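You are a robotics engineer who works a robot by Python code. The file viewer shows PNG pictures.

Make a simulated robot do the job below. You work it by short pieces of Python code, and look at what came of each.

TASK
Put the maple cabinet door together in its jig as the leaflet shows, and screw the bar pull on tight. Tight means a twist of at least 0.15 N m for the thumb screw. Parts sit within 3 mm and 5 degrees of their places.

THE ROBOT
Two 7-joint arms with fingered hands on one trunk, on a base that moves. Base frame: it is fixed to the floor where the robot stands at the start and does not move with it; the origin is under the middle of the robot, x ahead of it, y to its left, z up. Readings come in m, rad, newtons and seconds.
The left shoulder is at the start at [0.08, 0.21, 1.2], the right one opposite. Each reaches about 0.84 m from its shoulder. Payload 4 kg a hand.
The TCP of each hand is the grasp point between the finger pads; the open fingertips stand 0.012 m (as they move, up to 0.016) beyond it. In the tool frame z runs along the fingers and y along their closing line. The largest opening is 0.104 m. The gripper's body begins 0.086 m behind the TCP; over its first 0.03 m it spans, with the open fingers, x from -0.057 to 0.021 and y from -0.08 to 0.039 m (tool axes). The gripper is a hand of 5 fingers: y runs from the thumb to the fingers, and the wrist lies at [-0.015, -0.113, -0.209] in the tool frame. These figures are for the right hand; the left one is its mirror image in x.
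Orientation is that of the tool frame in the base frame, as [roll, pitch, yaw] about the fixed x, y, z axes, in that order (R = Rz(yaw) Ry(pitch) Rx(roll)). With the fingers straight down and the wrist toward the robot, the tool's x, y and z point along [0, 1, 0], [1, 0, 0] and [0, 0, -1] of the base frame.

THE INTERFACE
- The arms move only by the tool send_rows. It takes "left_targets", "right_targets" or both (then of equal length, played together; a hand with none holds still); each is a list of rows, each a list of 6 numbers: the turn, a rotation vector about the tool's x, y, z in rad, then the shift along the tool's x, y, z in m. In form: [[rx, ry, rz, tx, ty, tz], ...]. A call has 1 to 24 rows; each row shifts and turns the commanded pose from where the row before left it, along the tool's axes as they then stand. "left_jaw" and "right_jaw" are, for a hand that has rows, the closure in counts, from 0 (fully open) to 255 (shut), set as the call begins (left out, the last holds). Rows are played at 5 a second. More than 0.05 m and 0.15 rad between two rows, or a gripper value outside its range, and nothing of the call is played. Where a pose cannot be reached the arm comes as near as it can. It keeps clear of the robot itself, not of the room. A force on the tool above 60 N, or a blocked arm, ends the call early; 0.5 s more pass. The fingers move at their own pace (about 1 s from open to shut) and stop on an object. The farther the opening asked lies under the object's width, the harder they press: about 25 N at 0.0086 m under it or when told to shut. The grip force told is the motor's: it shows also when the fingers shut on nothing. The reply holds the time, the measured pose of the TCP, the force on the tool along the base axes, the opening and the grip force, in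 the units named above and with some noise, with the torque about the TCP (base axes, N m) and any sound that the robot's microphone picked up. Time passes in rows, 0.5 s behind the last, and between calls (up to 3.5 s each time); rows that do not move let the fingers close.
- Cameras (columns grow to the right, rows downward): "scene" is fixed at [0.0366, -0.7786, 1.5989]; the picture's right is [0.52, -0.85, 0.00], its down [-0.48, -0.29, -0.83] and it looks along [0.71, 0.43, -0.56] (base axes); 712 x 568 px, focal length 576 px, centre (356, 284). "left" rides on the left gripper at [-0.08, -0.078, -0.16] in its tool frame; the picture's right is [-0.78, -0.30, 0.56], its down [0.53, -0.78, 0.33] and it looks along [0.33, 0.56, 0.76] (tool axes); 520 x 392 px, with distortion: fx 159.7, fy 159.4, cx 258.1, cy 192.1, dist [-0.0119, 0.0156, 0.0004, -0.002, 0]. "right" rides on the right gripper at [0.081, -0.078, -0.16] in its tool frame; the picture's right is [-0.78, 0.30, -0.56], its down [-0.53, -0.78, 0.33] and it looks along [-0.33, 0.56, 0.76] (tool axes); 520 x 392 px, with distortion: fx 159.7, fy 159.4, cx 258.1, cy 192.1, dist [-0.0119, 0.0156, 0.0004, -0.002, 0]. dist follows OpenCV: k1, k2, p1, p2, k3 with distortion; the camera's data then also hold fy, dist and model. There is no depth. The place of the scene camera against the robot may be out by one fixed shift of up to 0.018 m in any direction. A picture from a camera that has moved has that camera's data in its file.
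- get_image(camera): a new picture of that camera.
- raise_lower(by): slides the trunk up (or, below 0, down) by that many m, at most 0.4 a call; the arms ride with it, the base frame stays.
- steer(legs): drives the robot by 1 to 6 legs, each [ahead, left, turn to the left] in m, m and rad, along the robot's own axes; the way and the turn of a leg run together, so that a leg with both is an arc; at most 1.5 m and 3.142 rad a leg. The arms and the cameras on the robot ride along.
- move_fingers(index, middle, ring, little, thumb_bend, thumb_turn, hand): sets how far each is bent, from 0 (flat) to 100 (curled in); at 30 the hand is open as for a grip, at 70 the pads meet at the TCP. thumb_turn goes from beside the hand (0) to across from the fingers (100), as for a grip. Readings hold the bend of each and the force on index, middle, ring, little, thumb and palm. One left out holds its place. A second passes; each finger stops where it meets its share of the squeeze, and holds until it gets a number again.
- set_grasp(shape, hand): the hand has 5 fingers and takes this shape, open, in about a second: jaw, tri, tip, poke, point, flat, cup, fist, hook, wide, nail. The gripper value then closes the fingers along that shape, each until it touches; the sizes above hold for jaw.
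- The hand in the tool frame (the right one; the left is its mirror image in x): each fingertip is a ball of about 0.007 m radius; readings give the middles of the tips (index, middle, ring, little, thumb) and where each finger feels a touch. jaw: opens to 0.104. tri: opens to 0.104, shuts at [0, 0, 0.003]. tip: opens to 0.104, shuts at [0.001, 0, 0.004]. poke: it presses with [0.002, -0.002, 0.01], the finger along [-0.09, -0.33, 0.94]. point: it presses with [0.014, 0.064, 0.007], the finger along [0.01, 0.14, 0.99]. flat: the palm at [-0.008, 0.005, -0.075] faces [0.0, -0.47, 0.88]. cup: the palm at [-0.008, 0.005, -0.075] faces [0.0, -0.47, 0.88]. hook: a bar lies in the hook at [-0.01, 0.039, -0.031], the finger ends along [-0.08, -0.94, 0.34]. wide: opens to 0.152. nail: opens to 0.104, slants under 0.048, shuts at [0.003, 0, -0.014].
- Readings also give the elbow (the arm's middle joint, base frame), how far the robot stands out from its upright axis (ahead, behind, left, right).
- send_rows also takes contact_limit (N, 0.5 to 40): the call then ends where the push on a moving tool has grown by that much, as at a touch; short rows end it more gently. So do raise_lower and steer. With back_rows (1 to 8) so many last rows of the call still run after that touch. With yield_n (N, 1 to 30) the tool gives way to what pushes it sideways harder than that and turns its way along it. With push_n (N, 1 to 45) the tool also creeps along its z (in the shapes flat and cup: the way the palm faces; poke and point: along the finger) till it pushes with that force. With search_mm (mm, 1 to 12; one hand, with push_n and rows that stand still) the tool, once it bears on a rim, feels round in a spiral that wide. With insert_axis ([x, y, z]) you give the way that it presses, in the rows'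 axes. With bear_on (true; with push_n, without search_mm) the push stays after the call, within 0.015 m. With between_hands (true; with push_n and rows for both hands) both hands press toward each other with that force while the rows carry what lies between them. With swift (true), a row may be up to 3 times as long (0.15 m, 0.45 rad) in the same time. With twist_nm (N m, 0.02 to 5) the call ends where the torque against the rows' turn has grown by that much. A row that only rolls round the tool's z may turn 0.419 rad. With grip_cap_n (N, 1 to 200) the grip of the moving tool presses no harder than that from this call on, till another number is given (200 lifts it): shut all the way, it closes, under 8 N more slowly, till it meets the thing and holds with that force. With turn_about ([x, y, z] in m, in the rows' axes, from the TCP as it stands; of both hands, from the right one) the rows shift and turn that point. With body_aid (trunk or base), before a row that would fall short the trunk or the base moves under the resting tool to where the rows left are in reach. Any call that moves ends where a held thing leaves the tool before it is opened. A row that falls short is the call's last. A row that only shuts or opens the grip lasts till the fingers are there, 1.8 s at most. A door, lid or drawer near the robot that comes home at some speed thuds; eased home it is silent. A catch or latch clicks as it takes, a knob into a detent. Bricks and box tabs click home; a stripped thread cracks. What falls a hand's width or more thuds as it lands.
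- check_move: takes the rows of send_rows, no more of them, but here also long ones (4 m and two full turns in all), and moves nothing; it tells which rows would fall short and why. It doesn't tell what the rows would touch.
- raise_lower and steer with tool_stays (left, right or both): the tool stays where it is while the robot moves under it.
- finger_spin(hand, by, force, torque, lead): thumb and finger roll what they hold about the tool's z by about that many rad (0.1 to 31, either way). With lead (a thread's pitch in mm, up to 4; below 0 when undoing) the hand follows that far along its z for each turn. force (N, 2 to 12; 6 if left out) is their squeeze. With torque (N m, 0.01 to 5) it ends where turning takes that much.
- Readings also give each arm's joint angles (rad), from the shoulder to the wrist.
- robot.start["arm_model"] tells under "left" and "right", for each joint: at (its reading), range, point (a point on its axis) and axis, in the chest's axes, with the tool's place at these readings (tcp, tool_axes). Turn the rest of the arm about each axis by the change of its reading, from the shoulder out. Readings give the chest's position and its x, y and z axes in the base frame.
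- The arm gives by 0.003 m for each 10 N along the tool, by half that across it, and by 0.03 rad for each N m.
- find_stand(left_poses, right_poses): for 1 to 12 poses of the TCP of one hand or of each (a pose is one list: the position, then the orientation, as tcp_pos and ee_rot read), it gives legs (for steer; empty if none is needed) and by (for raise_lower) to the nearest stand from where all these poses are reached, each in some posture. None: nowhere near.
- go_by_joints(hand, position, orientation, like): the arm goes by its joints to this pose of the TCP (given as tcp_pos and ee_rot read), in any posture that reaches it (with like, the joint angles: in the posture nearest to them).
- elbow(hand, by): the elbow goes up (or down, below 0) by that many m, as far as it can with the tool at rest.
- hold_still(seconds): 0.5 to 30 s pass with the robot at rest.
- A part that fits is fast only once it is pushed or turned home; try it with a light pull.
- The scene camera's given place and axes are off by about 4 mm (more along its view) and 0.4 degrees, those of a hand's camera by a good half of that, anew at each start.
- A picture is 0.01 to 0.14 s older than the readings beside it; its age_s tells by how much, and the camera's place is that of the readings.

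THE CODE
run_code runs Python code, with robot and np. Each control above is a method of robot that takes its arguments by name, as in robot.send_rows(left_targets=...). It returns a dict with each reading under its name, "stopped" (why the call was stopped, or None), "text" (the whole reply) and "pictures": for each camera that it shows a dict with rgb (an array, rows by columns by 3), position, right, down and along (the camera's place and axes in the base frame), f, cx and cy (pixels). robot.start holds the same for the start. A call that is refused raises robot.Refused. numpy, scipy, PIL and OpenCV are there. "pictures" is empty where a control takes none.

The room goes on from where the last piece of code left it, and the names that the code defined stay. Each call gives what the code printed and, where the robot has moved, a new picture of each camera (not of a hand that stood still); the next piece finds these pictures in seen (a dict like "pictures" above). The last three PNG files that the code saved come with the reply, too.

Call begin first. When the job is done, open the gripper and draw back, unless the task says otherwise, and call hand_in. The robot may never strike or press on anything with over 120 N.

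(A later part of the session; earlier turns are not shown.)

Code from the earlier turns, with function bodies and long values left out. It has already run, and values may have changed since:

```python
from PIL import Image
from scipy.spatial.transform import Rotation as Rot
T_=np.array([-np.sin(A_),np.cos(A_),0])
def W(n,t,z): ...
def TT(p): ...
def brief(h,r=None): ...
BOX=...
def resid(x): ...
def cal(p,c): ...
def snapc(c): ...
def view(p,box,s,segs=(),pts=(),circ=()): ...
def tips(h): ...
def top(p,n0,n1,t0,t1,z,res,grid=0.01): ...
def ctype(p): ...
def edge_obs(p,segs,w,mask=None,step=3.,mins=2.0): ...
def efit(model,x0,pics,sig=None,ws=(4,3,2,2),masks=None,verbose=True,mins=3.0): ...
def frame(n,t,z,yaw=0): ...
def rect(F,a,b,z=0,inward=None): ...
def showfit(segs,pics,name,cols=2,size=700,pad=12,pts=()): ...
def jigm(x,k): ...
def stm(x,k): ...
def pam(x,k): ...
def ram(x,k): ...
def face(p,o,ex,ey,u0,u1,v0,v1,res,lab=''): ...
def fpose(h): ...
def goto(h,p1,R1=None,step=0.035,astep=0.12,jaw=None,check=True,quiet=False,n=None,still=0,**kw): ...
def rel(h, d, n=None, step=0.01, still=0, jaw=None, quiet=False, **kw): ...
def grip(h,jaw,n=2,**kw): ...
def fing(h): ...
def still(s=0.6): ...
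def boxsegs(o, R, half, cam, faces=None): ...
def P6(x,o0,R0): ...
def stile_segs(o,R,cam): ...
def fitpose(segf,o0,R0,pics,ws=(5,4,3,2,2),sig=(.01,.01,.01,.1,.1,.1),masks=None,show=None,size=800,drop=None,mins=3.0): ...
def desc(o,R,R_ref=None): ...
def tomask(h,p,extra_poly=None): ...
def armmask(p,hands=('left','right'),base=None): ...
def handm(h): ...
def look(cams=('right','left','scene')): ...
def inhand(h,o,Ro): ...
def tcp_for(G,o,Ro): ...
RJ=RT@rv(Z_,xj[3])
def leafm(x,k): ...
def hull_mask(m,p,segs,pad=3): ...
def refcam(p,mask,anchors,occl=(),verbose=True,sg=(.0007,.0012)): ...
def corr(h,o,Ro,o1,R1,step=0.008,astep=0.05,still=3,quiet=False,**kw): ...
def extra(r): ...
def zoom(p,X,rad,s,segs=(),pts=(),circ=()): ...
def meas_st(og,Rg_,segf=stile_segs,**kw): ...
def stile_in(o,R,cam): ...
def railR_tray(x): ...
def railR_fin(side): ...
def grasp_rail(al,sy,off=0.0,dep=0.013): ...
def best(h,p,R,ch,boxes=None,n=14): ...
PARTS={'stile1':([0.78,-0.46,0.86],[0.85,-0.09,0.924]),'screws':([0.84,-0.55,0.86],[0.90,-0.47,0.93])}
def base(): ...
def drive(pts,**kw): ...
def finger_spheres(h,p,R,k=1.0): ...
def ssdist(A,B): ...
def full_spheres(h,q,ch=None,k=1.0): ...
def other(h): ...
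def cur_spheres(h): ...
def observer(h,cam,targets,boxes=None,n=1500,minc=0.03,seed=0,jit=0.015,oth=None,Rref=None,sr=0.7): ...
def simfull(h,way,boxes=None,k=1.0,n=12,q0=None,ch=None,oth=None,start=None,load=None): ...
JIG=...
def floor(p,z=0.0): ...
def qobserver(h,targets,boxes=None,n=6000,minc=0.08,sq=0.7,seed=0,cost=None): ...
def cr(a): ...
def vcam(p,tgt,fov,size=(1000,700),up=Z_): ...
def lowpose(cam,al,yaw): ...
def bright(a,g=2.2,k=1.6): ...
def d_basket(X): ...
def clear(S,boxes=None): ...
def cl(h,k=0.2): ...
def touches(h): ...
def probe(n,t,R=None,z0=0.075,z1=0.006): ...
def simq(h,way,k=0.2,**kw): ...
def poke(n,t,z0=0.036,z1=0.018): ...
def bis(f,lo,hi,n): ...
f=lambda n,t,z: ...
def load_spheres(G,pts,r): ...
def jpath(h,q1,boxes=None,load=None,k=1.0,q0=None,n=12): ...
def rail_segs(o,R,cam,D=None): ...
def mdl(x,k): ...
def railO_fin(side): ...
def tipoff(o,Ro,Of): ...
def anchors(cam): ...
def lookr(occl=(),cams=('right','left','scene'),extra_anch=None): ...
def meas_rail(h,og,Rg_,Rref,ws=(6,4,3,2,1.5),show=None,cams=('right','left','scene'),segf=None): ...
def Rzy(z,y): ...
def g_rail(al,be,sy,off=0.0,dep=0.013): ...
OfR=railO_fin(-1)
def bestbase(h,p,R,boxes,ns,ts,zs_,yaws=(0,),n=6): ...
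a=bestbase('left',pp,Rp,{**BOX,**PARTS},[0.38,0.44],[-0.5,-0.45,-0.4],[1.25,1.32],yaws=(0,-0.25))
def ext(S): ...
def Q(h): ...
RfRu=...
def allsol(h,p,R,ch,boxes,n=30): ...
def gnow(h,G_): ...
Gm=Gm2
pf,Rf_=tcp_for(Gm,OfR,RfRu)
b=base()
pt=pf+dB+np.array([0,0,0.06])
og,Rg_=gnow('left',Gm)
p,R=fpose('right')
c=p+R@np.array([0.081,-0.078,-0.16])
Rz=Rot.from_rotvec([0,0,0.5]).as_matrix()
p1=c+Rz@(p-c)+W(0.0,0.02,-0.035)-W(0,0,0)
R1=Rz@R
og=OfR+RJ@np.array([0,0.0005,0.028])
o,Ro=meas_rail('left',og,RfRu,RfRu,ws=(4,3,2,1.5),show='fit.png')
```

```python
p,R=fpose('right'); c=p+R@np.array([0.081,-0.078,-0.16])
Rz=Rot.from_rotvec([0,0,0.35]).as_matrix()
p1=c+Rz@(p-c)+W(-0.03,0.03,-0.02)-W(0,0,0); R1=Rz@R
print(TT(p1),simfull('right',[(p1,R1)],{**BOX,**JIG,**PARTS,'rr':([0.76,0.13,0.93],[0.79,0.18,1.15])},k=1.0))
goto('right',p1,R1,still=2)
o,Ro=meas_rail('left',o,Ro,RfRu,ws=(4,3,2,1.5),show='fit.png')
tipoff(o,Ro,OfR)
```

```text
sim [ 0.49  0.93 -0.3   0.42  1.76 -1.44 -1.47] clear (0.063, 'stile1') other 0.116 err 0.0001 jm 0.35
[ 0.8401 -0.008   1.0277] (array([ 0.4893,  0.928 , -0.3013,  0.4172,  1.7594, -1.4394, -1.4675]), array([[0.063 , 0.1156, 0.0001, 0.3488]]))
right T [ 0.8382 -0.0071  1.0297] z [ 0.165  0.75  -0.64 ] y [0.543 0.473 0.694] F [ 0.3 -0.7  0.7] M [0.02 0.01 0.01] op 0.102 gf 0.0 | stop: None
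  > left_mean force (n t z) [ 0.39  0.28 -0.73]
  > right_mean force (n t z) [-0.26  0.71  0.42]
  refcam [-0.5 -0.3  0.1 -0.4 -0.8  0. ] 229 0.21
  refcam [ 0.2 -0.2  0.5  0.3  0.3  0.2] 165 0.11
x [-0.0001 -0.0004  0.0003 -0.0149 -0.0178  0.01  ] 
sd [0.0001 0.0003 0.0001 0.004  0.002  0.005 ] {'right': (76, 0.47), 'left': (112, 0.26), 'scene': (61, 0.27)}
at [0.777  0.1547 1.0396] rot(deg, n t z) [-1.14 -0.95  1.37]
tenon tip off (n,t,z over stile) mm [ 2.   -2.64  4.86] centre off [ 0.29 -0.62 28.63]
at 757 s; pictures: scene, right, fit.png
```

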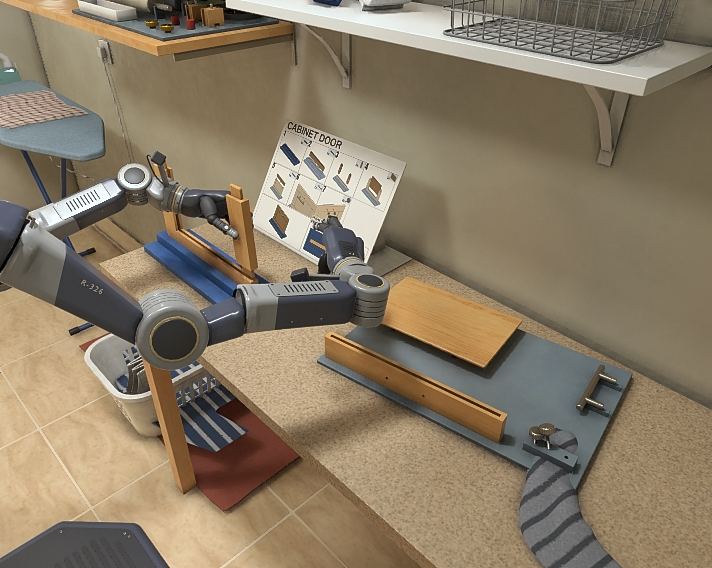

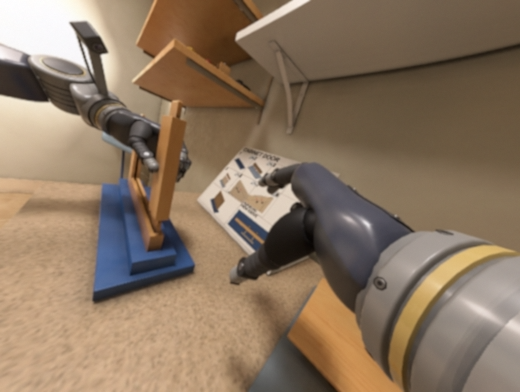

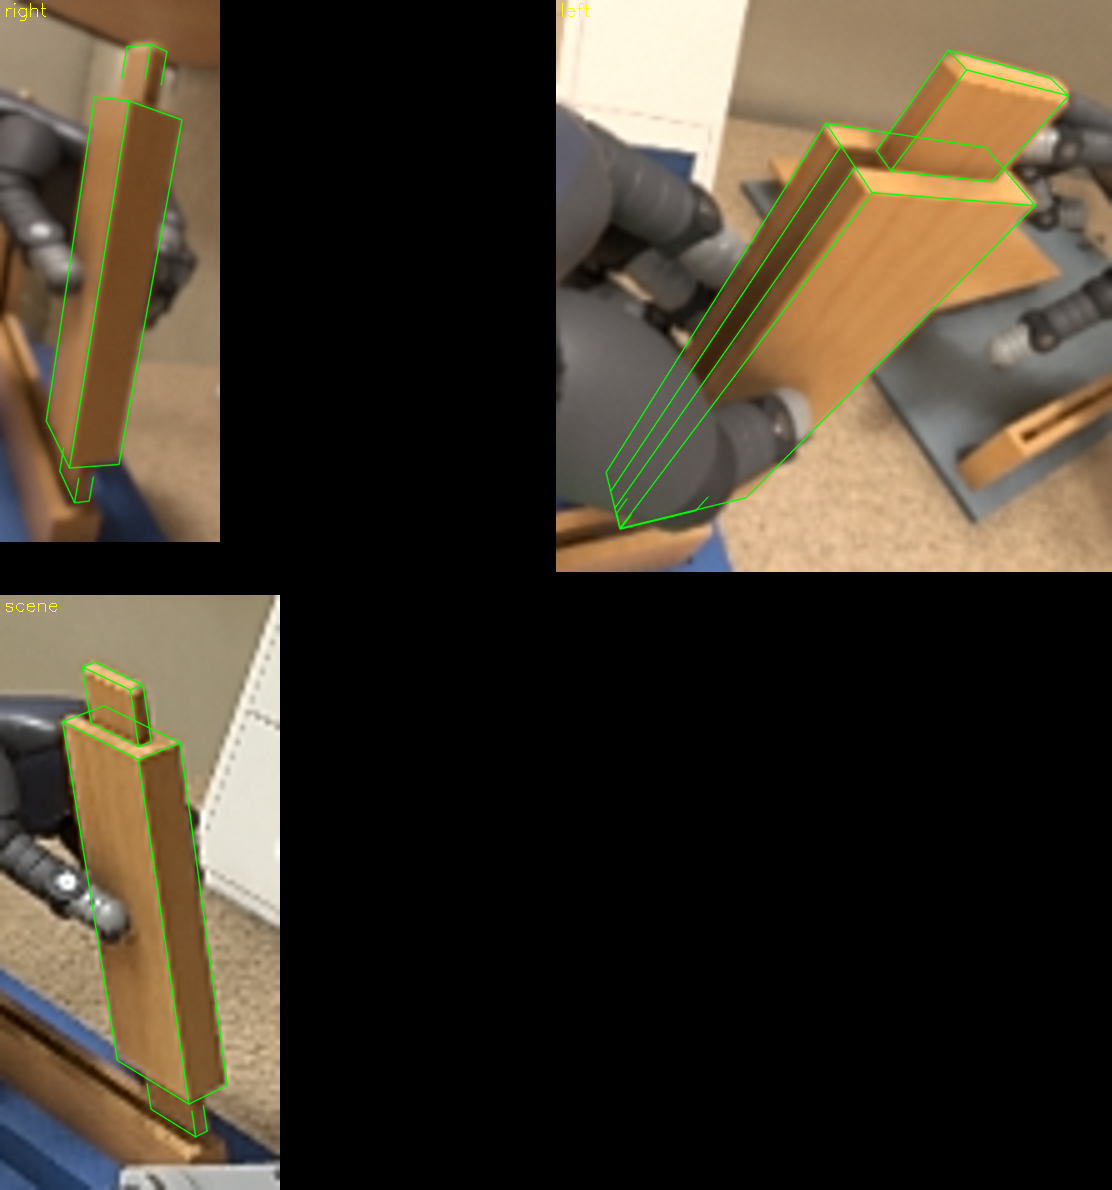

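```python
r=still(1.0)
o,Ro=meas_rail('left',o,Ro,RfRu,ws=(3,2,1.5)); tipoff(o,Ro,OfR); print(inhand('left',o,Ro))
corr('left',o,Ro,og,RfRu); r=still(1.0)
o,Ro=meas_rail('left',og,RfRu,RfRu,ws=(3,2,1.5)); tipoff(o,Ro,OfR)
r=still(1.0)
o,Ro=meas_rail('left',o,Ro,RfRu,ws=(3,2,1.5),show='fit.png'); tipoff(o,Ro,OfR); print(inhand('left',o,Ro))
```

```text
refcam [-0.6 -0.2  0.1 -0.5 -0.8  0. ] 228 0.19
  refcam [ 0.1 -0.2  0.6  0.4  0.3  0.3] 167 0.11
x [ 0.0004  0.     -0.0006  0.0171  0.0296  0.0018] 
sd [0.0001 0.0003 0.0001 0.0039 0.002  0.0052] {'right': (77, 0.45), 'left': (111, 0.27), 'scene': (66, 0.25)}
at [0.7774 0.1547 1.039 ] rot(deg, n t z) [-0.14  0.74  1.48]
tenon tip off (n,t,z over stile) mm [-0.59 -0.88  4.2 ] centre off [ 0.72 -0.61 27.99]
(array([-0.0024, -0.0023,  0.006 ]), array([[ 0.0912,  0.89  ,  0.4468],
       [ 0.9958, -0.0801, -0.0438],
       [-0.0032,  0.4489, -0.8936]]))
left T [0.7786 0.1626 1.0398] z [-0.002 -0.895 -0.447] y [ 0.996 -0.042  0.079] F [-0.5 -0.1 -0.9] M [-0.    0.01 -0.01] op 0.0102 gf 19.9 | stop: None
  > left_mean force (n t z) [ 0.33 -0.08 -0.97]
  refcam [-0.6 -0.2  0.1 -0.5 -0.8  0. ] 227 0.2
  refcam [ 0.2  0.2  1.6 -0.4  0.9 -0.4] 170 0.18
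x [-0.0001  0.0004 -0.0003 -0.0047  0.0018 -0.005 ] 
sd [0.0001 0.0003 0.0002 0.0041 0.002  0.0052] {'right': (74, 0.49), 'left': (105, 0.2), 'scene': (62, 0.33)}
at [0.7766 0.1562 1.0387] rot(deg, n t z) [-0.27  0.1  -0.29]
tenon tip off (n,t,z over stile) mm [-0.27  0.39  3.94] centre off [-0.09  0.87 27.73]
  refcam [-0.6 -0.2  0.1 -0.4 -0.8  0.1] 226 0.19
  refcam [ 0.2  0.3  1.6 -0.5  0.9 -0.4] 169 0.17
x [-0.0001  0.      0.     -0.0004  0.0002  0.001 ] 
sd [0.0001 0.0003 0.0001 0.0041 0.002  0.0052] {'right': (76, 0.48), 'left': (105, 0.2), 'scene': (64, 0.34)}
at [0.7765 0.1562 1.0388] rot(deg, n t z) [-0.3   0.11 -0.23]
tenon tip off (n,t,z over stile) mm [-0.35  0.35  3.95] centre off [-0.14  0.88 27.75]
(array([-0.0021, -0.0018,  0.0066]), array([[ 0.0899,  0.8887,  0.4495],
       [ 0.9959, -0.0806, -0.04  ],
       [ 0.0007,  0.4513, -0.8924]]))
at 761 s; pictures: scene, fit.png
```

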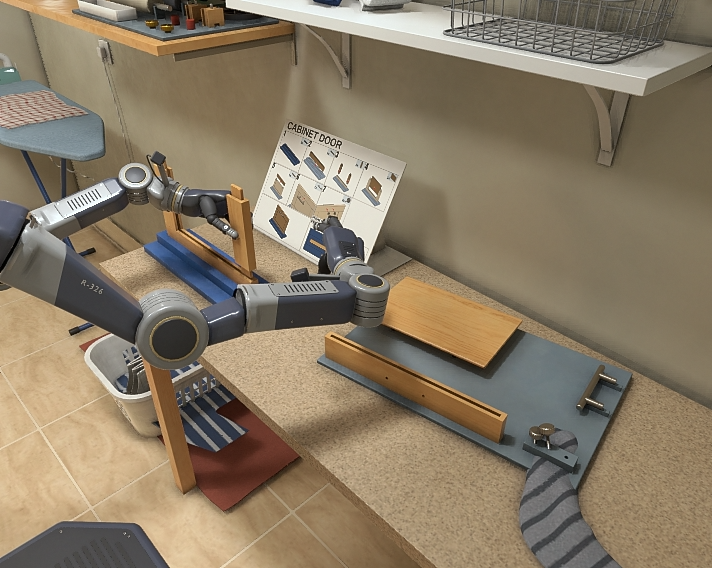

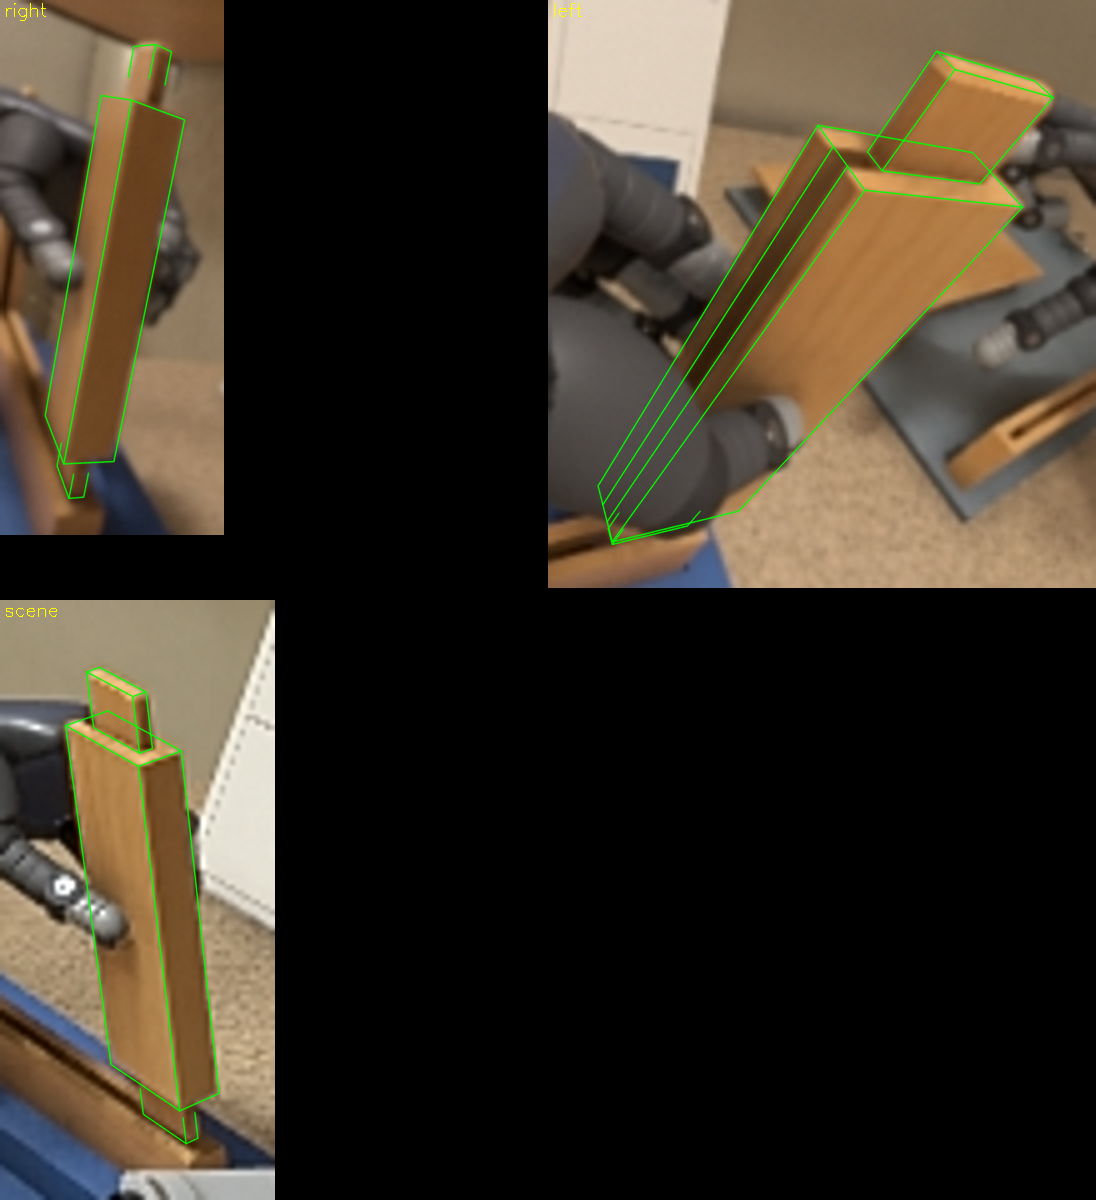

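```python
r=rel('left',[0.0004,0,-0.011],step=0.002,still=2,contact_limit=3)
if r['stopped'] is None and abs(r['left_ft_force'][2])<2.5:
    r=rel('left',[0,0,-0.012],step=0.002,still=2,contact_limit=4)
r=still(0.6)
og_,Rg_=gnow('left',inhand('left',o,Ro)) if False else gnow('left',Gm)
o,Ro=meas_rail('left',np.r_[o[:2],og_[2]],Ro,RfRu,ws=(4,3,2,1.5),show='fit.png'); tipoff(o,Ro,OfR)
```

```text
left T [0.7789 0.1619 1.0352] z [-0.002 -0.895 -0.446] y [ 0.996 -0.042  0.081] F [0.3 0.7 0.6] M [ 0.01 -0.02  0.01] op 0.0103 gf 20.0 | stop: stopped in row 6 (left hand): the force on the tool changed by as much as was asked; the commanded pose now lies on the row's line, as far along as the tool got
  > stopped in row 6 (left hand): the force on the tool changed by as much as was asked; the commanded pose now lies on the row's line, as far along as the tool got
  refcam [-0.5 -0.2  0.1 -0.4 -0.8  0.1] 226 0.18
  refcam [ 0.4 -0.1  0.7 -0.1  0.6  0.4] 167 0.15
x [-0.0004  0.0002 -0.0011 -0.0097 -0.0082  0.0068] 
sd [0.0001 0.0003 0.0001 0.004  0.0019 0.0054] {'right': (72, 0.41), 'left': (112, 0.22), 'scene': (59, 0.29)}
at [0.7762 0.1564 1.0342] rot(deg, n t z) [-0.85 -0.36  0.16]
tenon tip off (n,t,z over stile) mm [ 0.12 -0.42 -0.63] centre off [-0.52  1.1  23.16]
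at 763 s; pictures: scene, left, fit.png
```

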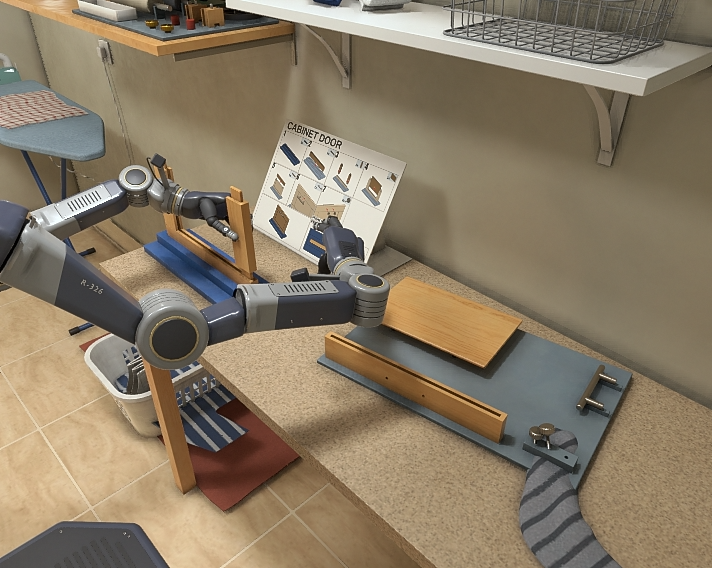

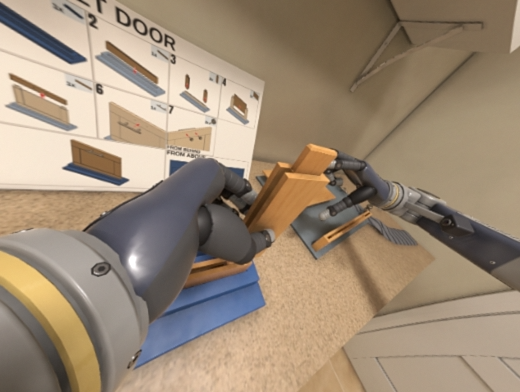

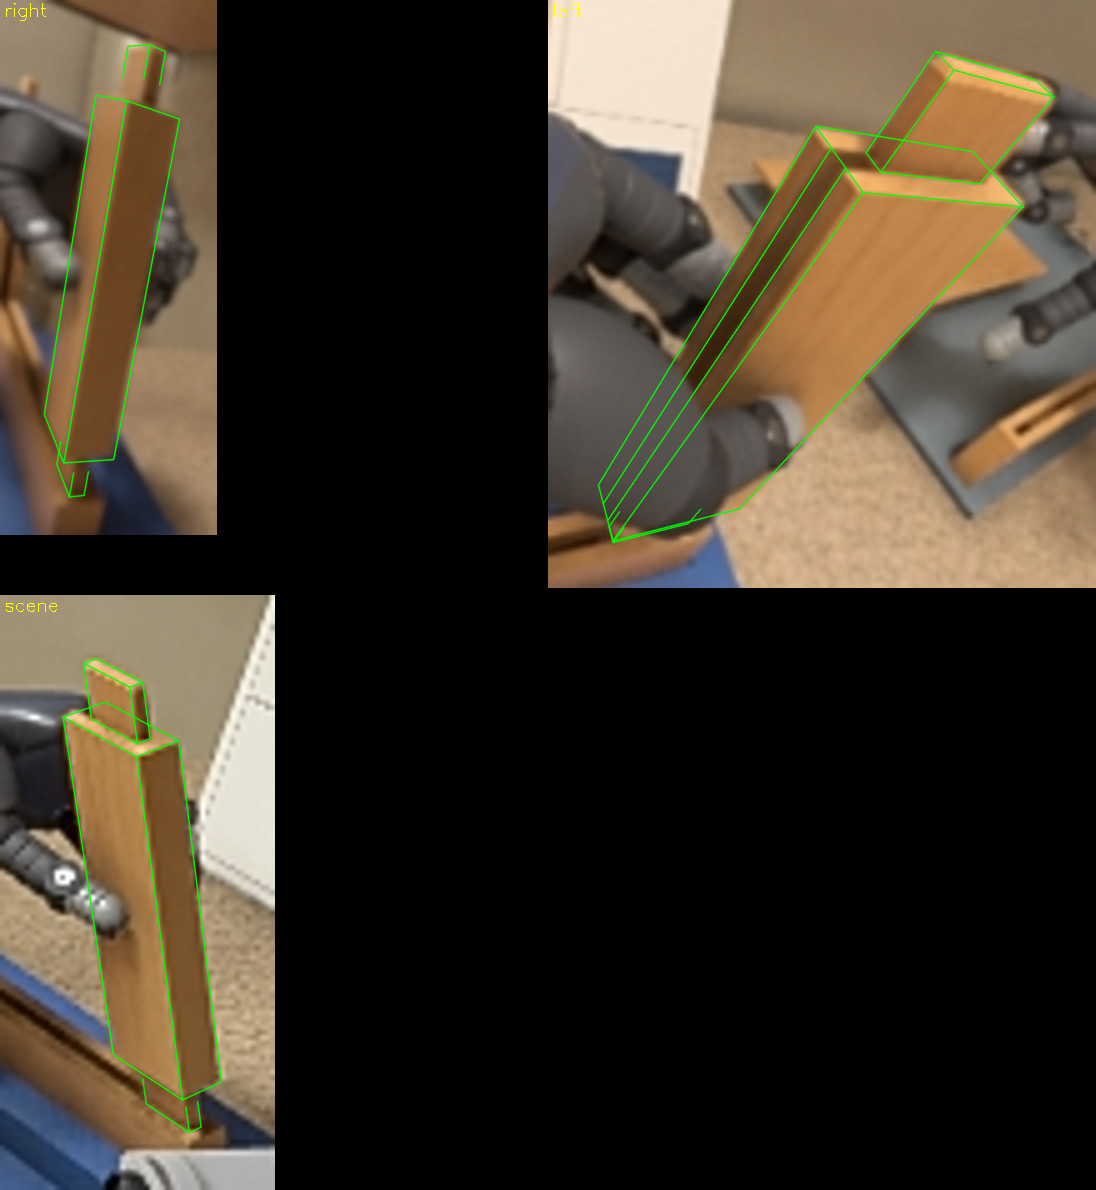

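```python
rel('left',[0,0,0.003],step=0.002,still=1)
rel('left',[0,0.002,0],step=0.002,still=3)
o,Ro=meas_rail('left',o+np.array([0,0,0.002]),Ro,RfRu,ws=(4,3,2,1.5)); tipoff(o,Ro,OfR)
p=snapc('right'); ps=snapc('scene'); pl=snapc('left')
X=OfR-np.array([0,0,0.0785])
a=zoom(p,X,0.035,10); b=zoom(ps,X,0.04,10); c=zoom(pl,X,0.04,10)
def hcat(ims,name):
    H_=max(i.shape[0] for i in ims)
    Image.fromarray(np.hstack([np.pad(i,((0,H_-i.shape[0]),(0,6),(0,0))) for i in ims]).astype(np.uint8)).save(name)
hcat([bright(a),b,c],'z.png')
```

```text
left T [0.7789 0.1635 1.0402] z [-0.002 -0.895 -0.447] y [ 0.996 -0.042  0.079] F [ 1.6  0.3 -1.1] M [ 0.03  0.02 -0.02] op 0.0102 gf 19.6 | stop: None
left T [0.7778 0.1644 1.0365] z [-0.002 -0.895 -0.447] y [ 0.996 -0.042  0.079] F [ 0.2 -0.  -0.9] M [-0.01  0.04 -0.01] op 0.0101 gf 19.6 | stop: None
  > left_mean force (n t z) [ 0.11  0.06 -0.96]
  refcam [-0.6 -0.2  0.1 -0.4 -0.8  0.1] 227 0.17
  refcam [-0.   0.2  1.6 -0.5  0.6 -0.6] 173 0.13
x [ 0.0005  0.002   0.0006  0.0018  0.0147 -0.0073] 
sd [0.0001 0.0003 0.0001 0.004  0.0019 0.0054] {'right': (72, 0.42), 'left': (111, 0.22), 'scene': (61, 0.29)}
at [0.7766 0.1584 1.0368] rot(deg, n t z) [-0.75  0.49 -0.25]
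tenon tip off (n,t,z over stile) mm [-0.92  1.8   2.01] centre off [-0.04  3.13 25.8 ]
Traceback (most recent call last):
  File "code122", line 6, in <module>
    a=zoom(p,X,0.035,10); b=zoom(ps,X,0.04,10); c=zoom(pl,X,0.04,10)
  File "code30", line 6, in zoom
    uv=projf(p,X)[0];return view(p,(uv[0]-rad,uv[1]-rad,uv[0]+rad,uv[1]+rad),s,segs,pts,circ)
                            ~~~~^^^^^^^^^^^^^^^^^^^^^^^^^^^^^^^^^^^^^^^^^^^^^^^^^^^^^^^^^^^^^
  File "code18", line 6, in view
    im=np.array(Image.fromarray(p['rgb']).crop((x0,y0,x1,y1)).resize((int((x1-x0)*s),int((y1-y0)*s)),Image.BICUBIC))
                ~~~~~~~~~~~~~~~~~~~~~~~~~~~~~~~~~~~~~~~~~~~~~~~~~~~~^^^^^^^^^^^^^^^^^^^^^^^^^^^^^^^^^^^^^^^^^^^^^^^
ValueError: height and width must be > 0
at 765 s; pictures: scene
```

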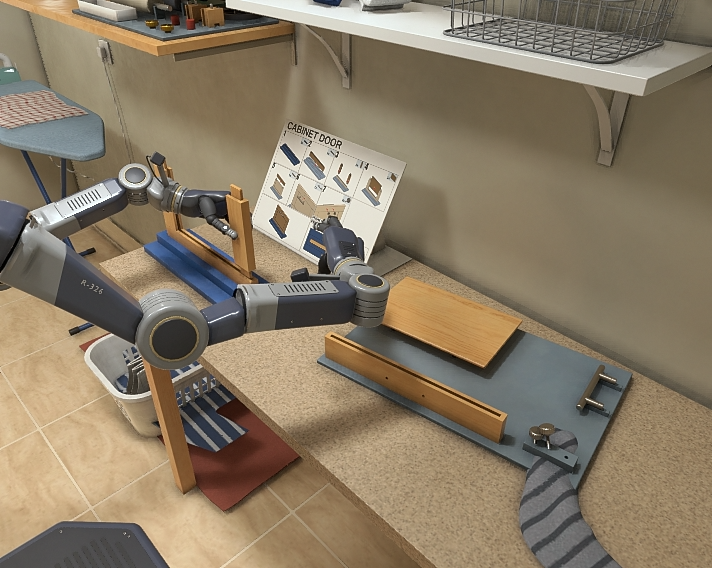

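```python
def hcat(ims,name):
    H_=max(i.shape[0] for i in ims)
    Image.fromarray(np.hstack([np.pad(i,((0,H_-i.shape[0]),(0,6),(0,0))) for i in ims]).astype(np.uint8)).save(name)
og=OfR+RJ@np.array([0.0004,0.0015,0.0258])
corr('left',o,Ro,og,RfRu); r=still(0.6)
o,Ro=meas_rail('left',og,RfRu,RfRu,ws=(3,2,1.5)); tipoff(o,Ro,OfR)
p=snapc('right'); ps=snapc('scene'); pl=snapc('left')
X=OfR-np.array([0,0,0.0785])
hcat([zoom(p,X,22,12),zoom(ps,X,22,12),zoom(pl,X,30,9)],'z.png')
```

```text
left T [0.7799 0.1626 1.0378] z [ 0.003 -0.888 -0.459] y [ 0.995 -0.043  0.09 ] F [ 0.8 -0.5 -1.1] M [-0.01  0.01 -0.02] op 0.0101 gf 20.1 | stop: None
  > left_mean force (n t z) [-0.19  0.14 -1.03]
  refcam [-0.6 -0.2  0.1 -0.4 -0.8  0.1] 226 0.19
  refcam [ 0.4  0.4  0.9 -0.1  0.6 -0.7] 171 0.15
x [-0.     -0.0002 -0.0003  0.0012 -0.0009 -0.004 ] 
sd [0.0001 0.0003 0.0001 0.004  0.0019 0.0052] {'right': (77, 0.45), 'left': (111, 0.22), 'scene': (60, 0.31)}
at [0.7771 0.1566 1.0365] rot(deg, n t z) [ 0.07 -0.05 -0.23]
tenon tip off (n,t,z over stile) mm [0.47 1.44 1.71] centre off [ 0.37  1.32 25.51]
at 767 s; pictures: scene, z.png
```

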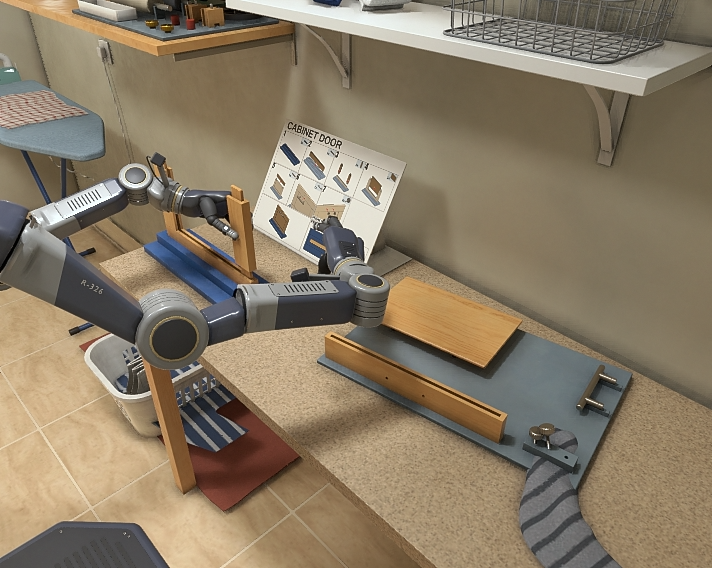

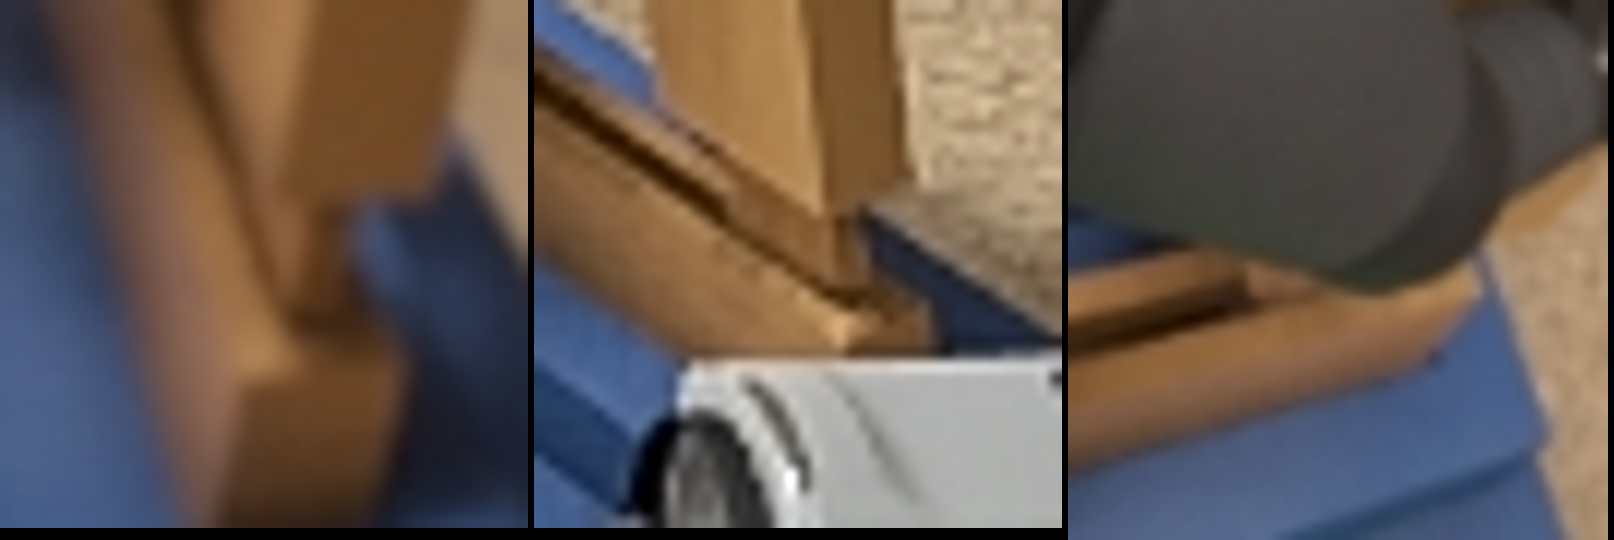

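```python
r=rel('left',[0,0,-0.007],step=0.0015,still=2,contact_limit=4)
r=still(0.6)
o,Ro=meas_rail('left',o+np.array([0,0,-0.005]),Ro,RfRu,ws=(4,3,2,1.5)); tipoff(o,Ro,OfR)
```

```text
left T [0.7789 0.1631 1.032 ] z [ 0.004 -0.888 -0.459] y [ 0.995 -0.042  0.088] F [-0.2  0.  -0.1] M [ 0.03 -0.   -0.02] op 0.0102 gf 19.5 | stop: None
  > left_mean force (n t z) [ 0.2  -0.36 -1.11]
  refcam [-0.6 -0.2  0.1 -0.5 -0.8  0.1] 222 0.18
  refcam [ 0.1 -0.7  0.8  1.   0.3  0.3] 172 0.11
x [ 0.      0.0007 -0.001   0.0081 -0.0084  0.0042] 
sd [0.0001 0.0003 0.0001 0.0041 0.002  0.0054] {'right': (70, 0.43), 'left': (114, 0.28), 'scene': (59, 0.3)}
at [0.7771 0.1573 1.0305] rot(deg, n t z) [ 0.53 -0.53  0.01]
tenon tip off (n,t,z over stile) mm [ 1.33  2.96 -4.3 ] centre off [ 0.39  2.01 19.49]
at 769 s; pictures: scene, left
```

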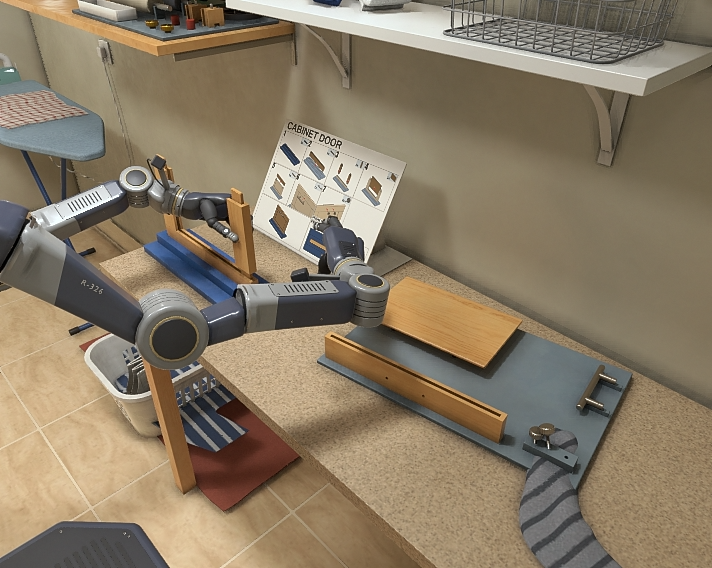

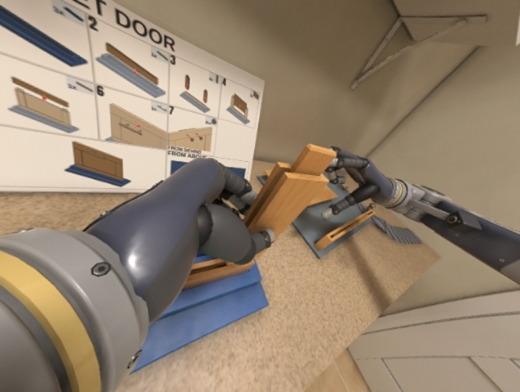

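```python
r=rel('left',[0,-0.002,0],step=0.001,still=3)
o,Ro=meas_rail('left',o+RJ@np.array([0,-0.002,0]),Ro,RfRu,ws=(4,3,2,1.5)); tipoff(o,Ro,OfR)
r=rel('left',[0,0,-0.013],step=0.0015,still=2,contact_limit=4)
r=still(0.6)
og_,Rg_=gnow('left',Gm)
o,Ro=meas_rail('left',np.r_[o[:2],og_[2]],Ro,RfRu,ws=(4,3,2,1.5),show='fit.png'); tipoff(o,Ro,OfR)
```

```text
left T [0.7778 0.1613 1.0314] z [ 0.003 -0.887 -0.462] y [ 0.995 -0.043  0.088] F [-0.3  0.5 -1.9] M [ 0.02 -0.03  0.  ] op 0.0105 gf 20.3 | stop: None
  > left_mean force (n t z) [-0.03  0.25 -1.06]
  refcam [-0.6 -0.2  0.1 -0.4 -0.9  0. ] 227 0.21
  refcam [ 0.3  0.5  1.  -0.5  0.6 -0.2] 170 0.19
x [-0.0004 -0.0003 -0.0005  0.0098 -0.0022 -0.003 ] 
sd [0.0001 0.0003 0.0001 0.0041 0.0019 0.0052] {'right': (84, 0.34), 'left': (107, 0.27), 'scene': (57, 0.34)}
at [0.7767 0.155  1.03  ] rot(deg, n t z) [ 1.09 -0.66 -0.16]
tenon tip off (n,t,z over stile) mm [ 1.19  1.65 -4.75] centre off [ 0.01 -0.29 19.03]
left T [0.778  0.1607 1.0174] z [ 0.002 -0.888 -0.46 ] y [ 0.995 -0.044  0.088] F [ 0.3 -0.2 -0.5] M [-0.02  0.   -0.02] op 0.0104 gf 20.9 | stop: None
  > left_mean force (n t z) [ 0.   -0.09 -0.91]
  > right_mean force (n t z) [-0.13  0.68 -0.24]
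  refcam [-0.5 -0.2  0.1 -0.4 -0.8  0.1] 215 0.19
  refcam [-0.5 -0.7  1.7  0.4  0.  -0.1] 169 0.11
x [ 0.0005 -0.     -0.0015  0.0092  0.0062 -0.0011] 
sd [0.0001 0.0003 0.0001 0.0041 0.002  0.0054] {'right': (84, 0.41), 'left': (111, 0.27), 'scene': (53, 0.3)}
at [0.7772 0.155  1.0165] rot(deg, n t z) [ 1.62 -0.3  -0.23]
tenon tip off (n,t,z over stile) mm [  1.03   2.58 -18.22] centre off [ 0.48 -0.3   5.54]
at 773 s; pictures: scene, left, fit.png
```

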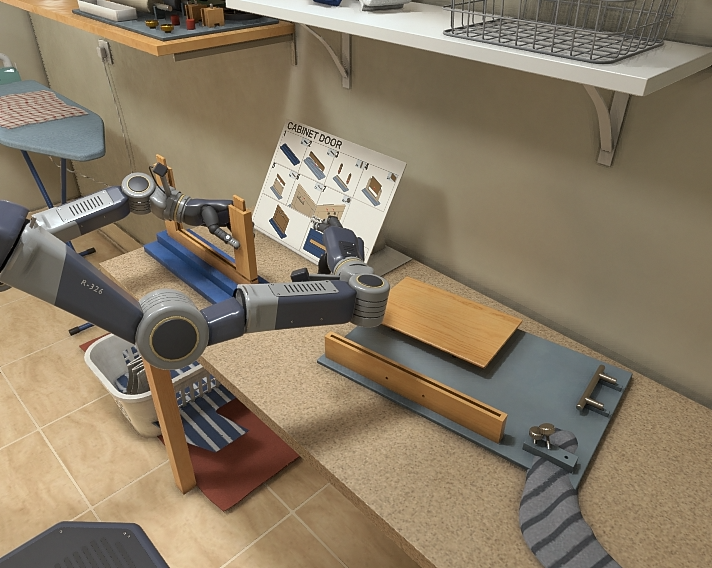

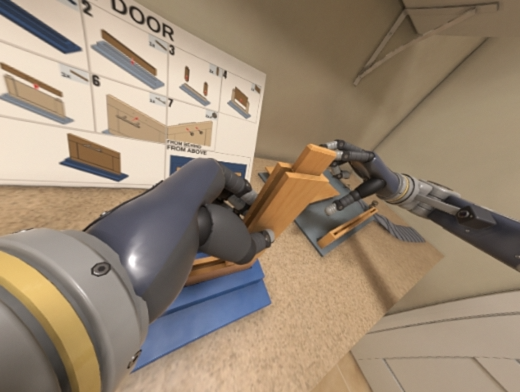

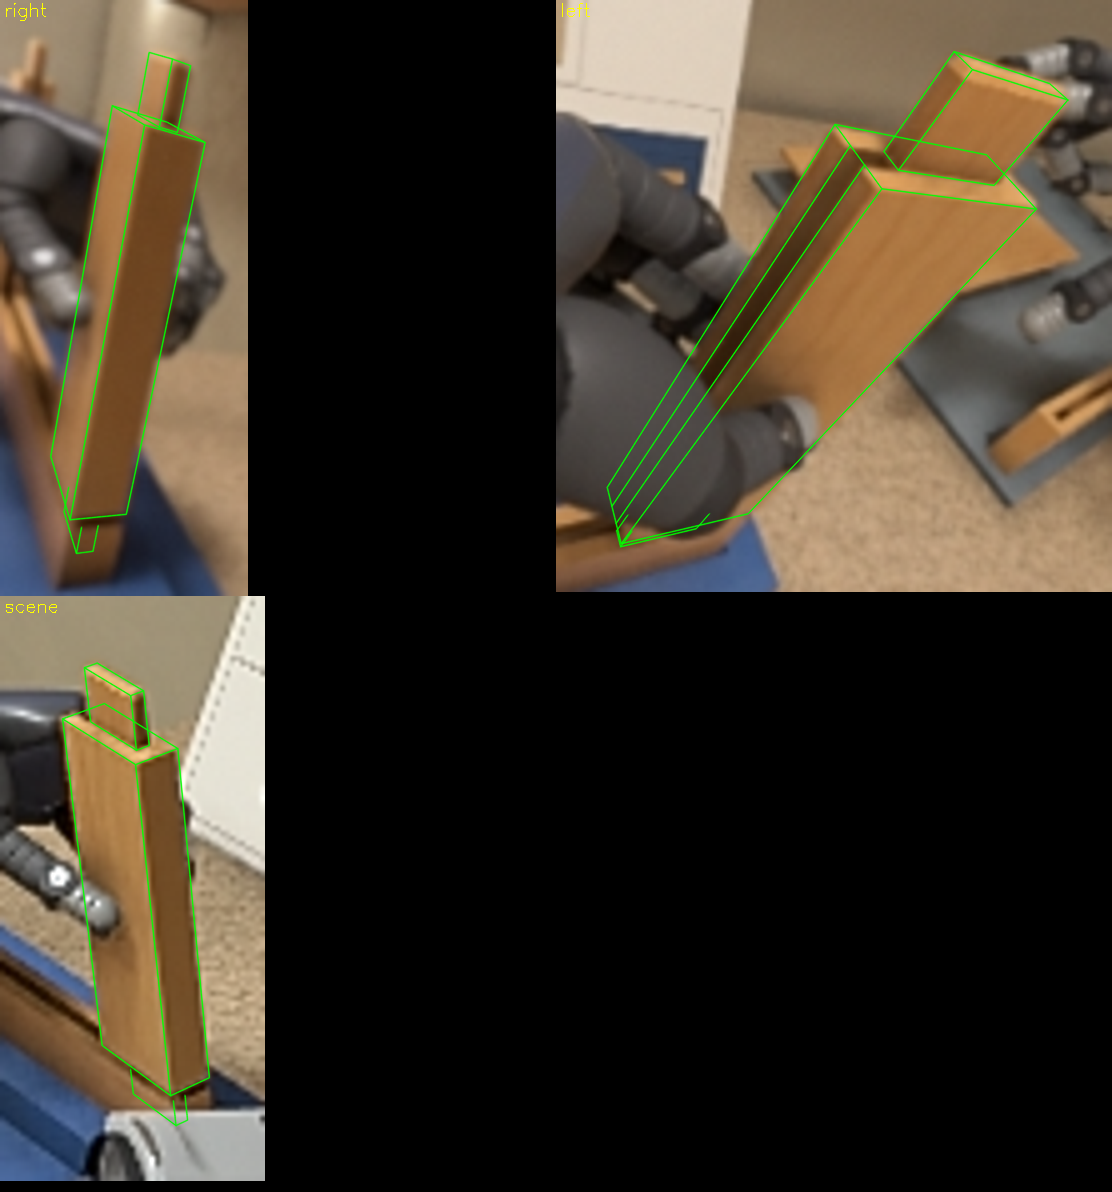

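```python
r=rel('left',[0,0.0015,-0.003],step=0.001,still=1,contact_limit=5)
r=rel('left',[0,0,-0.006],step=0.001,still=3,contact_limit=7)
r=still(0.6); brief('left')
o,Ro=meas_rail('left',OfR+RJ@np.array([0,0.0015,0]),RfRu,RfRu,ws=(4,3,2,1.5),show='fit.png'); tipoff(o,Ro,OfR)
```

```text
left T [0.7783 0.1628 1.0144] z [ 0.    -0.888 -0.46 ] y [ 0.995 -0.044  0.086] F [ 0.3  0.2 -0.7] M [ 0.02  0.01 -0.03] op 0.0104 gf 19.8 | stop: None
left T [0.7796 0.1624 1.0115] z [ 0.004 -0.889 -0.458] y [ 0.995 -0.043  0.092] F [ 0.4 -0.8  4.7] M [ 0.01 -0.01 -0.02] op 0.0105 gf 19.6 | stop: None
  > left_mean force (n t z) [-0.25  0.33  4.44]
left T [0.7796 0.1624 1.0116] z [ 0.004 -0.889 -0.458] y [ 0.995 -0.043  0.092] F [-0.   0.5  3.9] M [ 0.   -0.05 -0.02] op 0.0105 gf 20.1 | stop: None
  refcam [-0.5 -0.3  0.1 -0.4 -0.8  0.1] 217 0.21
  refcam [-0.   0.   1.9 -0.4  0.6 -0.5] 167 0.18
x [ 0.0008  0.0001 -0.0002  0.0048  0.0018  0.0019] 
sd [0.0002 0.0003 0.0002 0.0043 0.0021 0.0054] {'right': (80, 0.37), 'left': (112, 0.28), 'scene': (46, 0.36)}
at [0.7775 0.1569 1.0108] rot(deg, n t z) [0.28 0.1  0.11]
tenon tip off (n,t,z over stile) mm [  0.65   2.12 -23.99] centre off [ 0.84  1.63 -0.19]
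at 777 s; pictures: scene, left, fit.png
```

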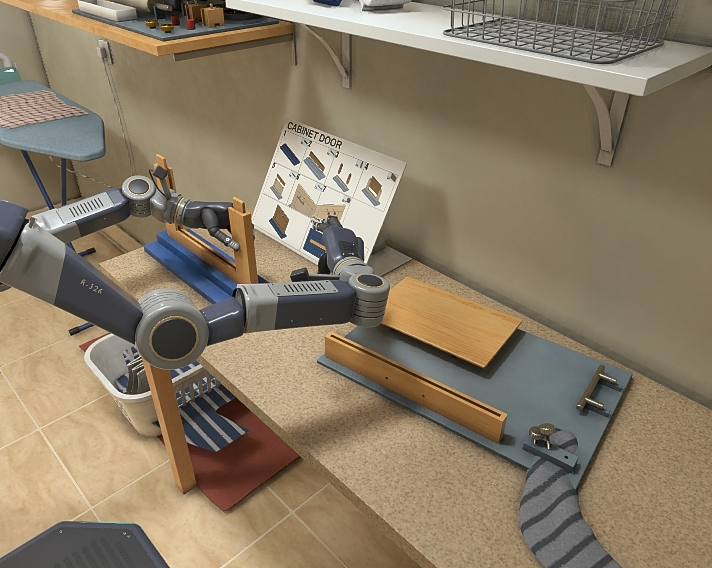

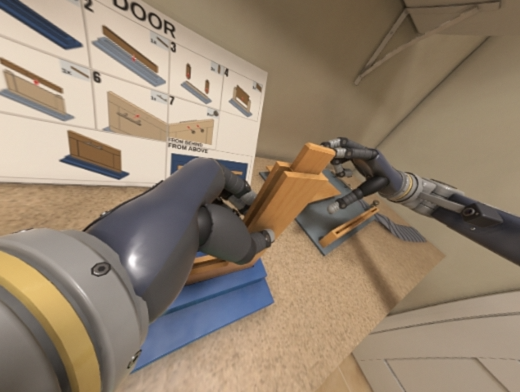

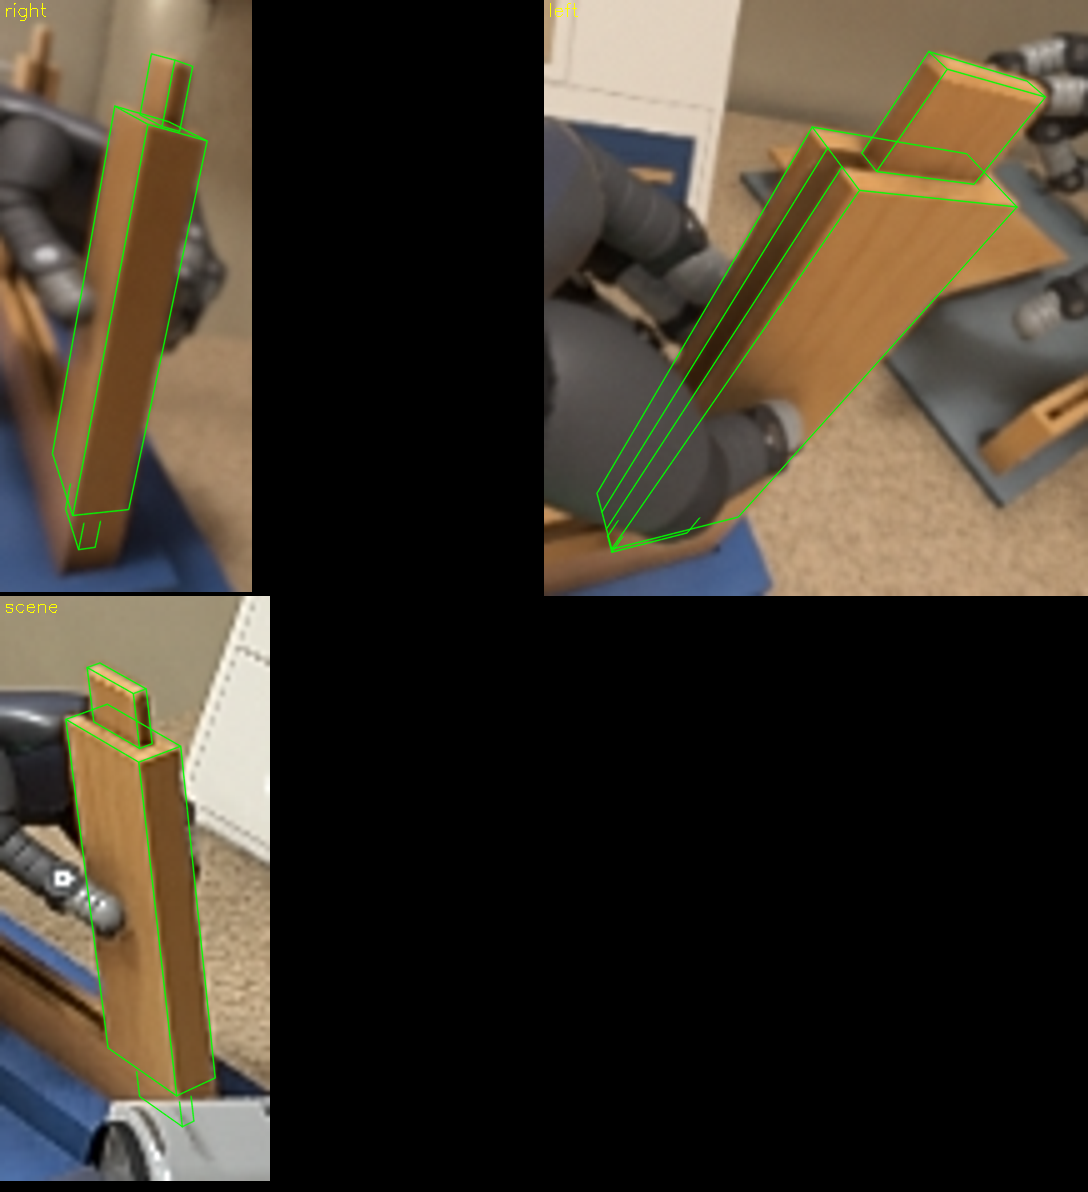

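```python
rel('left',[0,0,0.001],step=0.001,still=1)
grip('left',140,n=6); touches('left')
JIG['rrail']=([0.766,0.131,0.93],[0.788,0.182,1.114])
p,R=fpose('left')
way=[(p-0.055*R[:,2],R),(p-0.055*R[:,2]+W(-0.12,0,0.03)-W(0,0,0),R)]
print(simfull('left',way,{**BOX,'lrail':JIG['lrail'],'bst':JIG['bst']},k=0.4))
goto('left',*way[0],step=0.01,contact_limit=4)
goto('left',*way[1],step=0.02)
o,Ro=meas_rail('left',o,Ro,RfRu,ws=(4,3,2,1.5),show='fit.png'); tipoff(o,Ro,OfR)
```

```text
left T [0.7796 0.1623 1.0116] z [ 0.003 -0.889 -0.458] y [ 0.995 -0.043  0.09 ] F [0.2 0.4 3.7] M [ 0.01 -0.02 -0.01] op 0.0105 gf 20.4 | stop: None
left T [0.7801 0.1622 1.0119] z [ 0.002 -0.889 -0.459] y [ 0.995 -0.042  0.087] F [ 0.5 -0.2  0.3] M [-0.01 -0.02  0.01] op 0.0447 gf 0.1 | stop: None
  fingers [0.1, 0.0, 0.0, 0.1, 0.0, 0.1] bend [52.0, 52.0, 52.0, 52.0, 52.0, 100.0] tips [[-5.2, 29.6, 3.2], [10.7, 30.7, 3.5], [27.0, 30.9, 0.6], [42.8, 32.9, -11.6], [0.0, -32.0, 2.8]]
  sim [-0.11  0.4   0.16  1.36  1.01 -1.05  0.05] clear (0.046, 'bst') other 0.133 err 0.0000 jm 0.96
  sim [-0.14  0.04  0.15  1.87  0.97 -1.1   0.23] clear (0.056, 'lrail') other 0.171 err 0.0001 jm 0.69
(array([-0.1432,  0.0403,  0.1531,  1.8727,  0.9743, -1.0985,  0.227 ]), array([[0.046 , 0.1331, 0.    , 0.9608],
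       [0.056 , 0.1711, 0.0001, 0.693 ]]))
left T [0.778 0.211 1.035] z [ 0.002 -0.889 -0.459] y [ 0.995 -0.042  0.087] F [-0.2 -0.1 -0.2] M [0.01 0.01 0.  ] op 0.0447 gf 0.1 | stop: None
left T [0.6599 0.2103 1.068 ] z [ 0.002 -0.889 -0.459] y [ 0.995 -0.042  0.087] F [-0.6 -0.4 -0.2] M [-0.03  0.01  0.01] op 0.0447 gf 0.0 | stop: None
  refcam [-0.6 -0.4  0.1 -0.4 -0.9  0.1] 226 0.18
  refcam [ 0.6 -0.1  1.  -0.9  1.3  1.1] 182 0.13
x [ 0.0002 -0.0002  0.0003  0.0168 -0.0087 -0.0011] 
sd [0.0002 0.0005 0.0003 0.0065 0.0026 0.0049] {'right': (128, 0.3), 'left': (50, 0.25), 'scene': (86, 0.26)}
at [0.7777 0.1568 1.0111] rot(deg, n t z) [ 1.24 -0.39  0.05]
tenon tip off (n,t,z over stile) mm [  1.72   3.68 -23.7 ] centre off [1.02 1.47 0.07]
at 785 s; pictures: scene, left, fit.png
```

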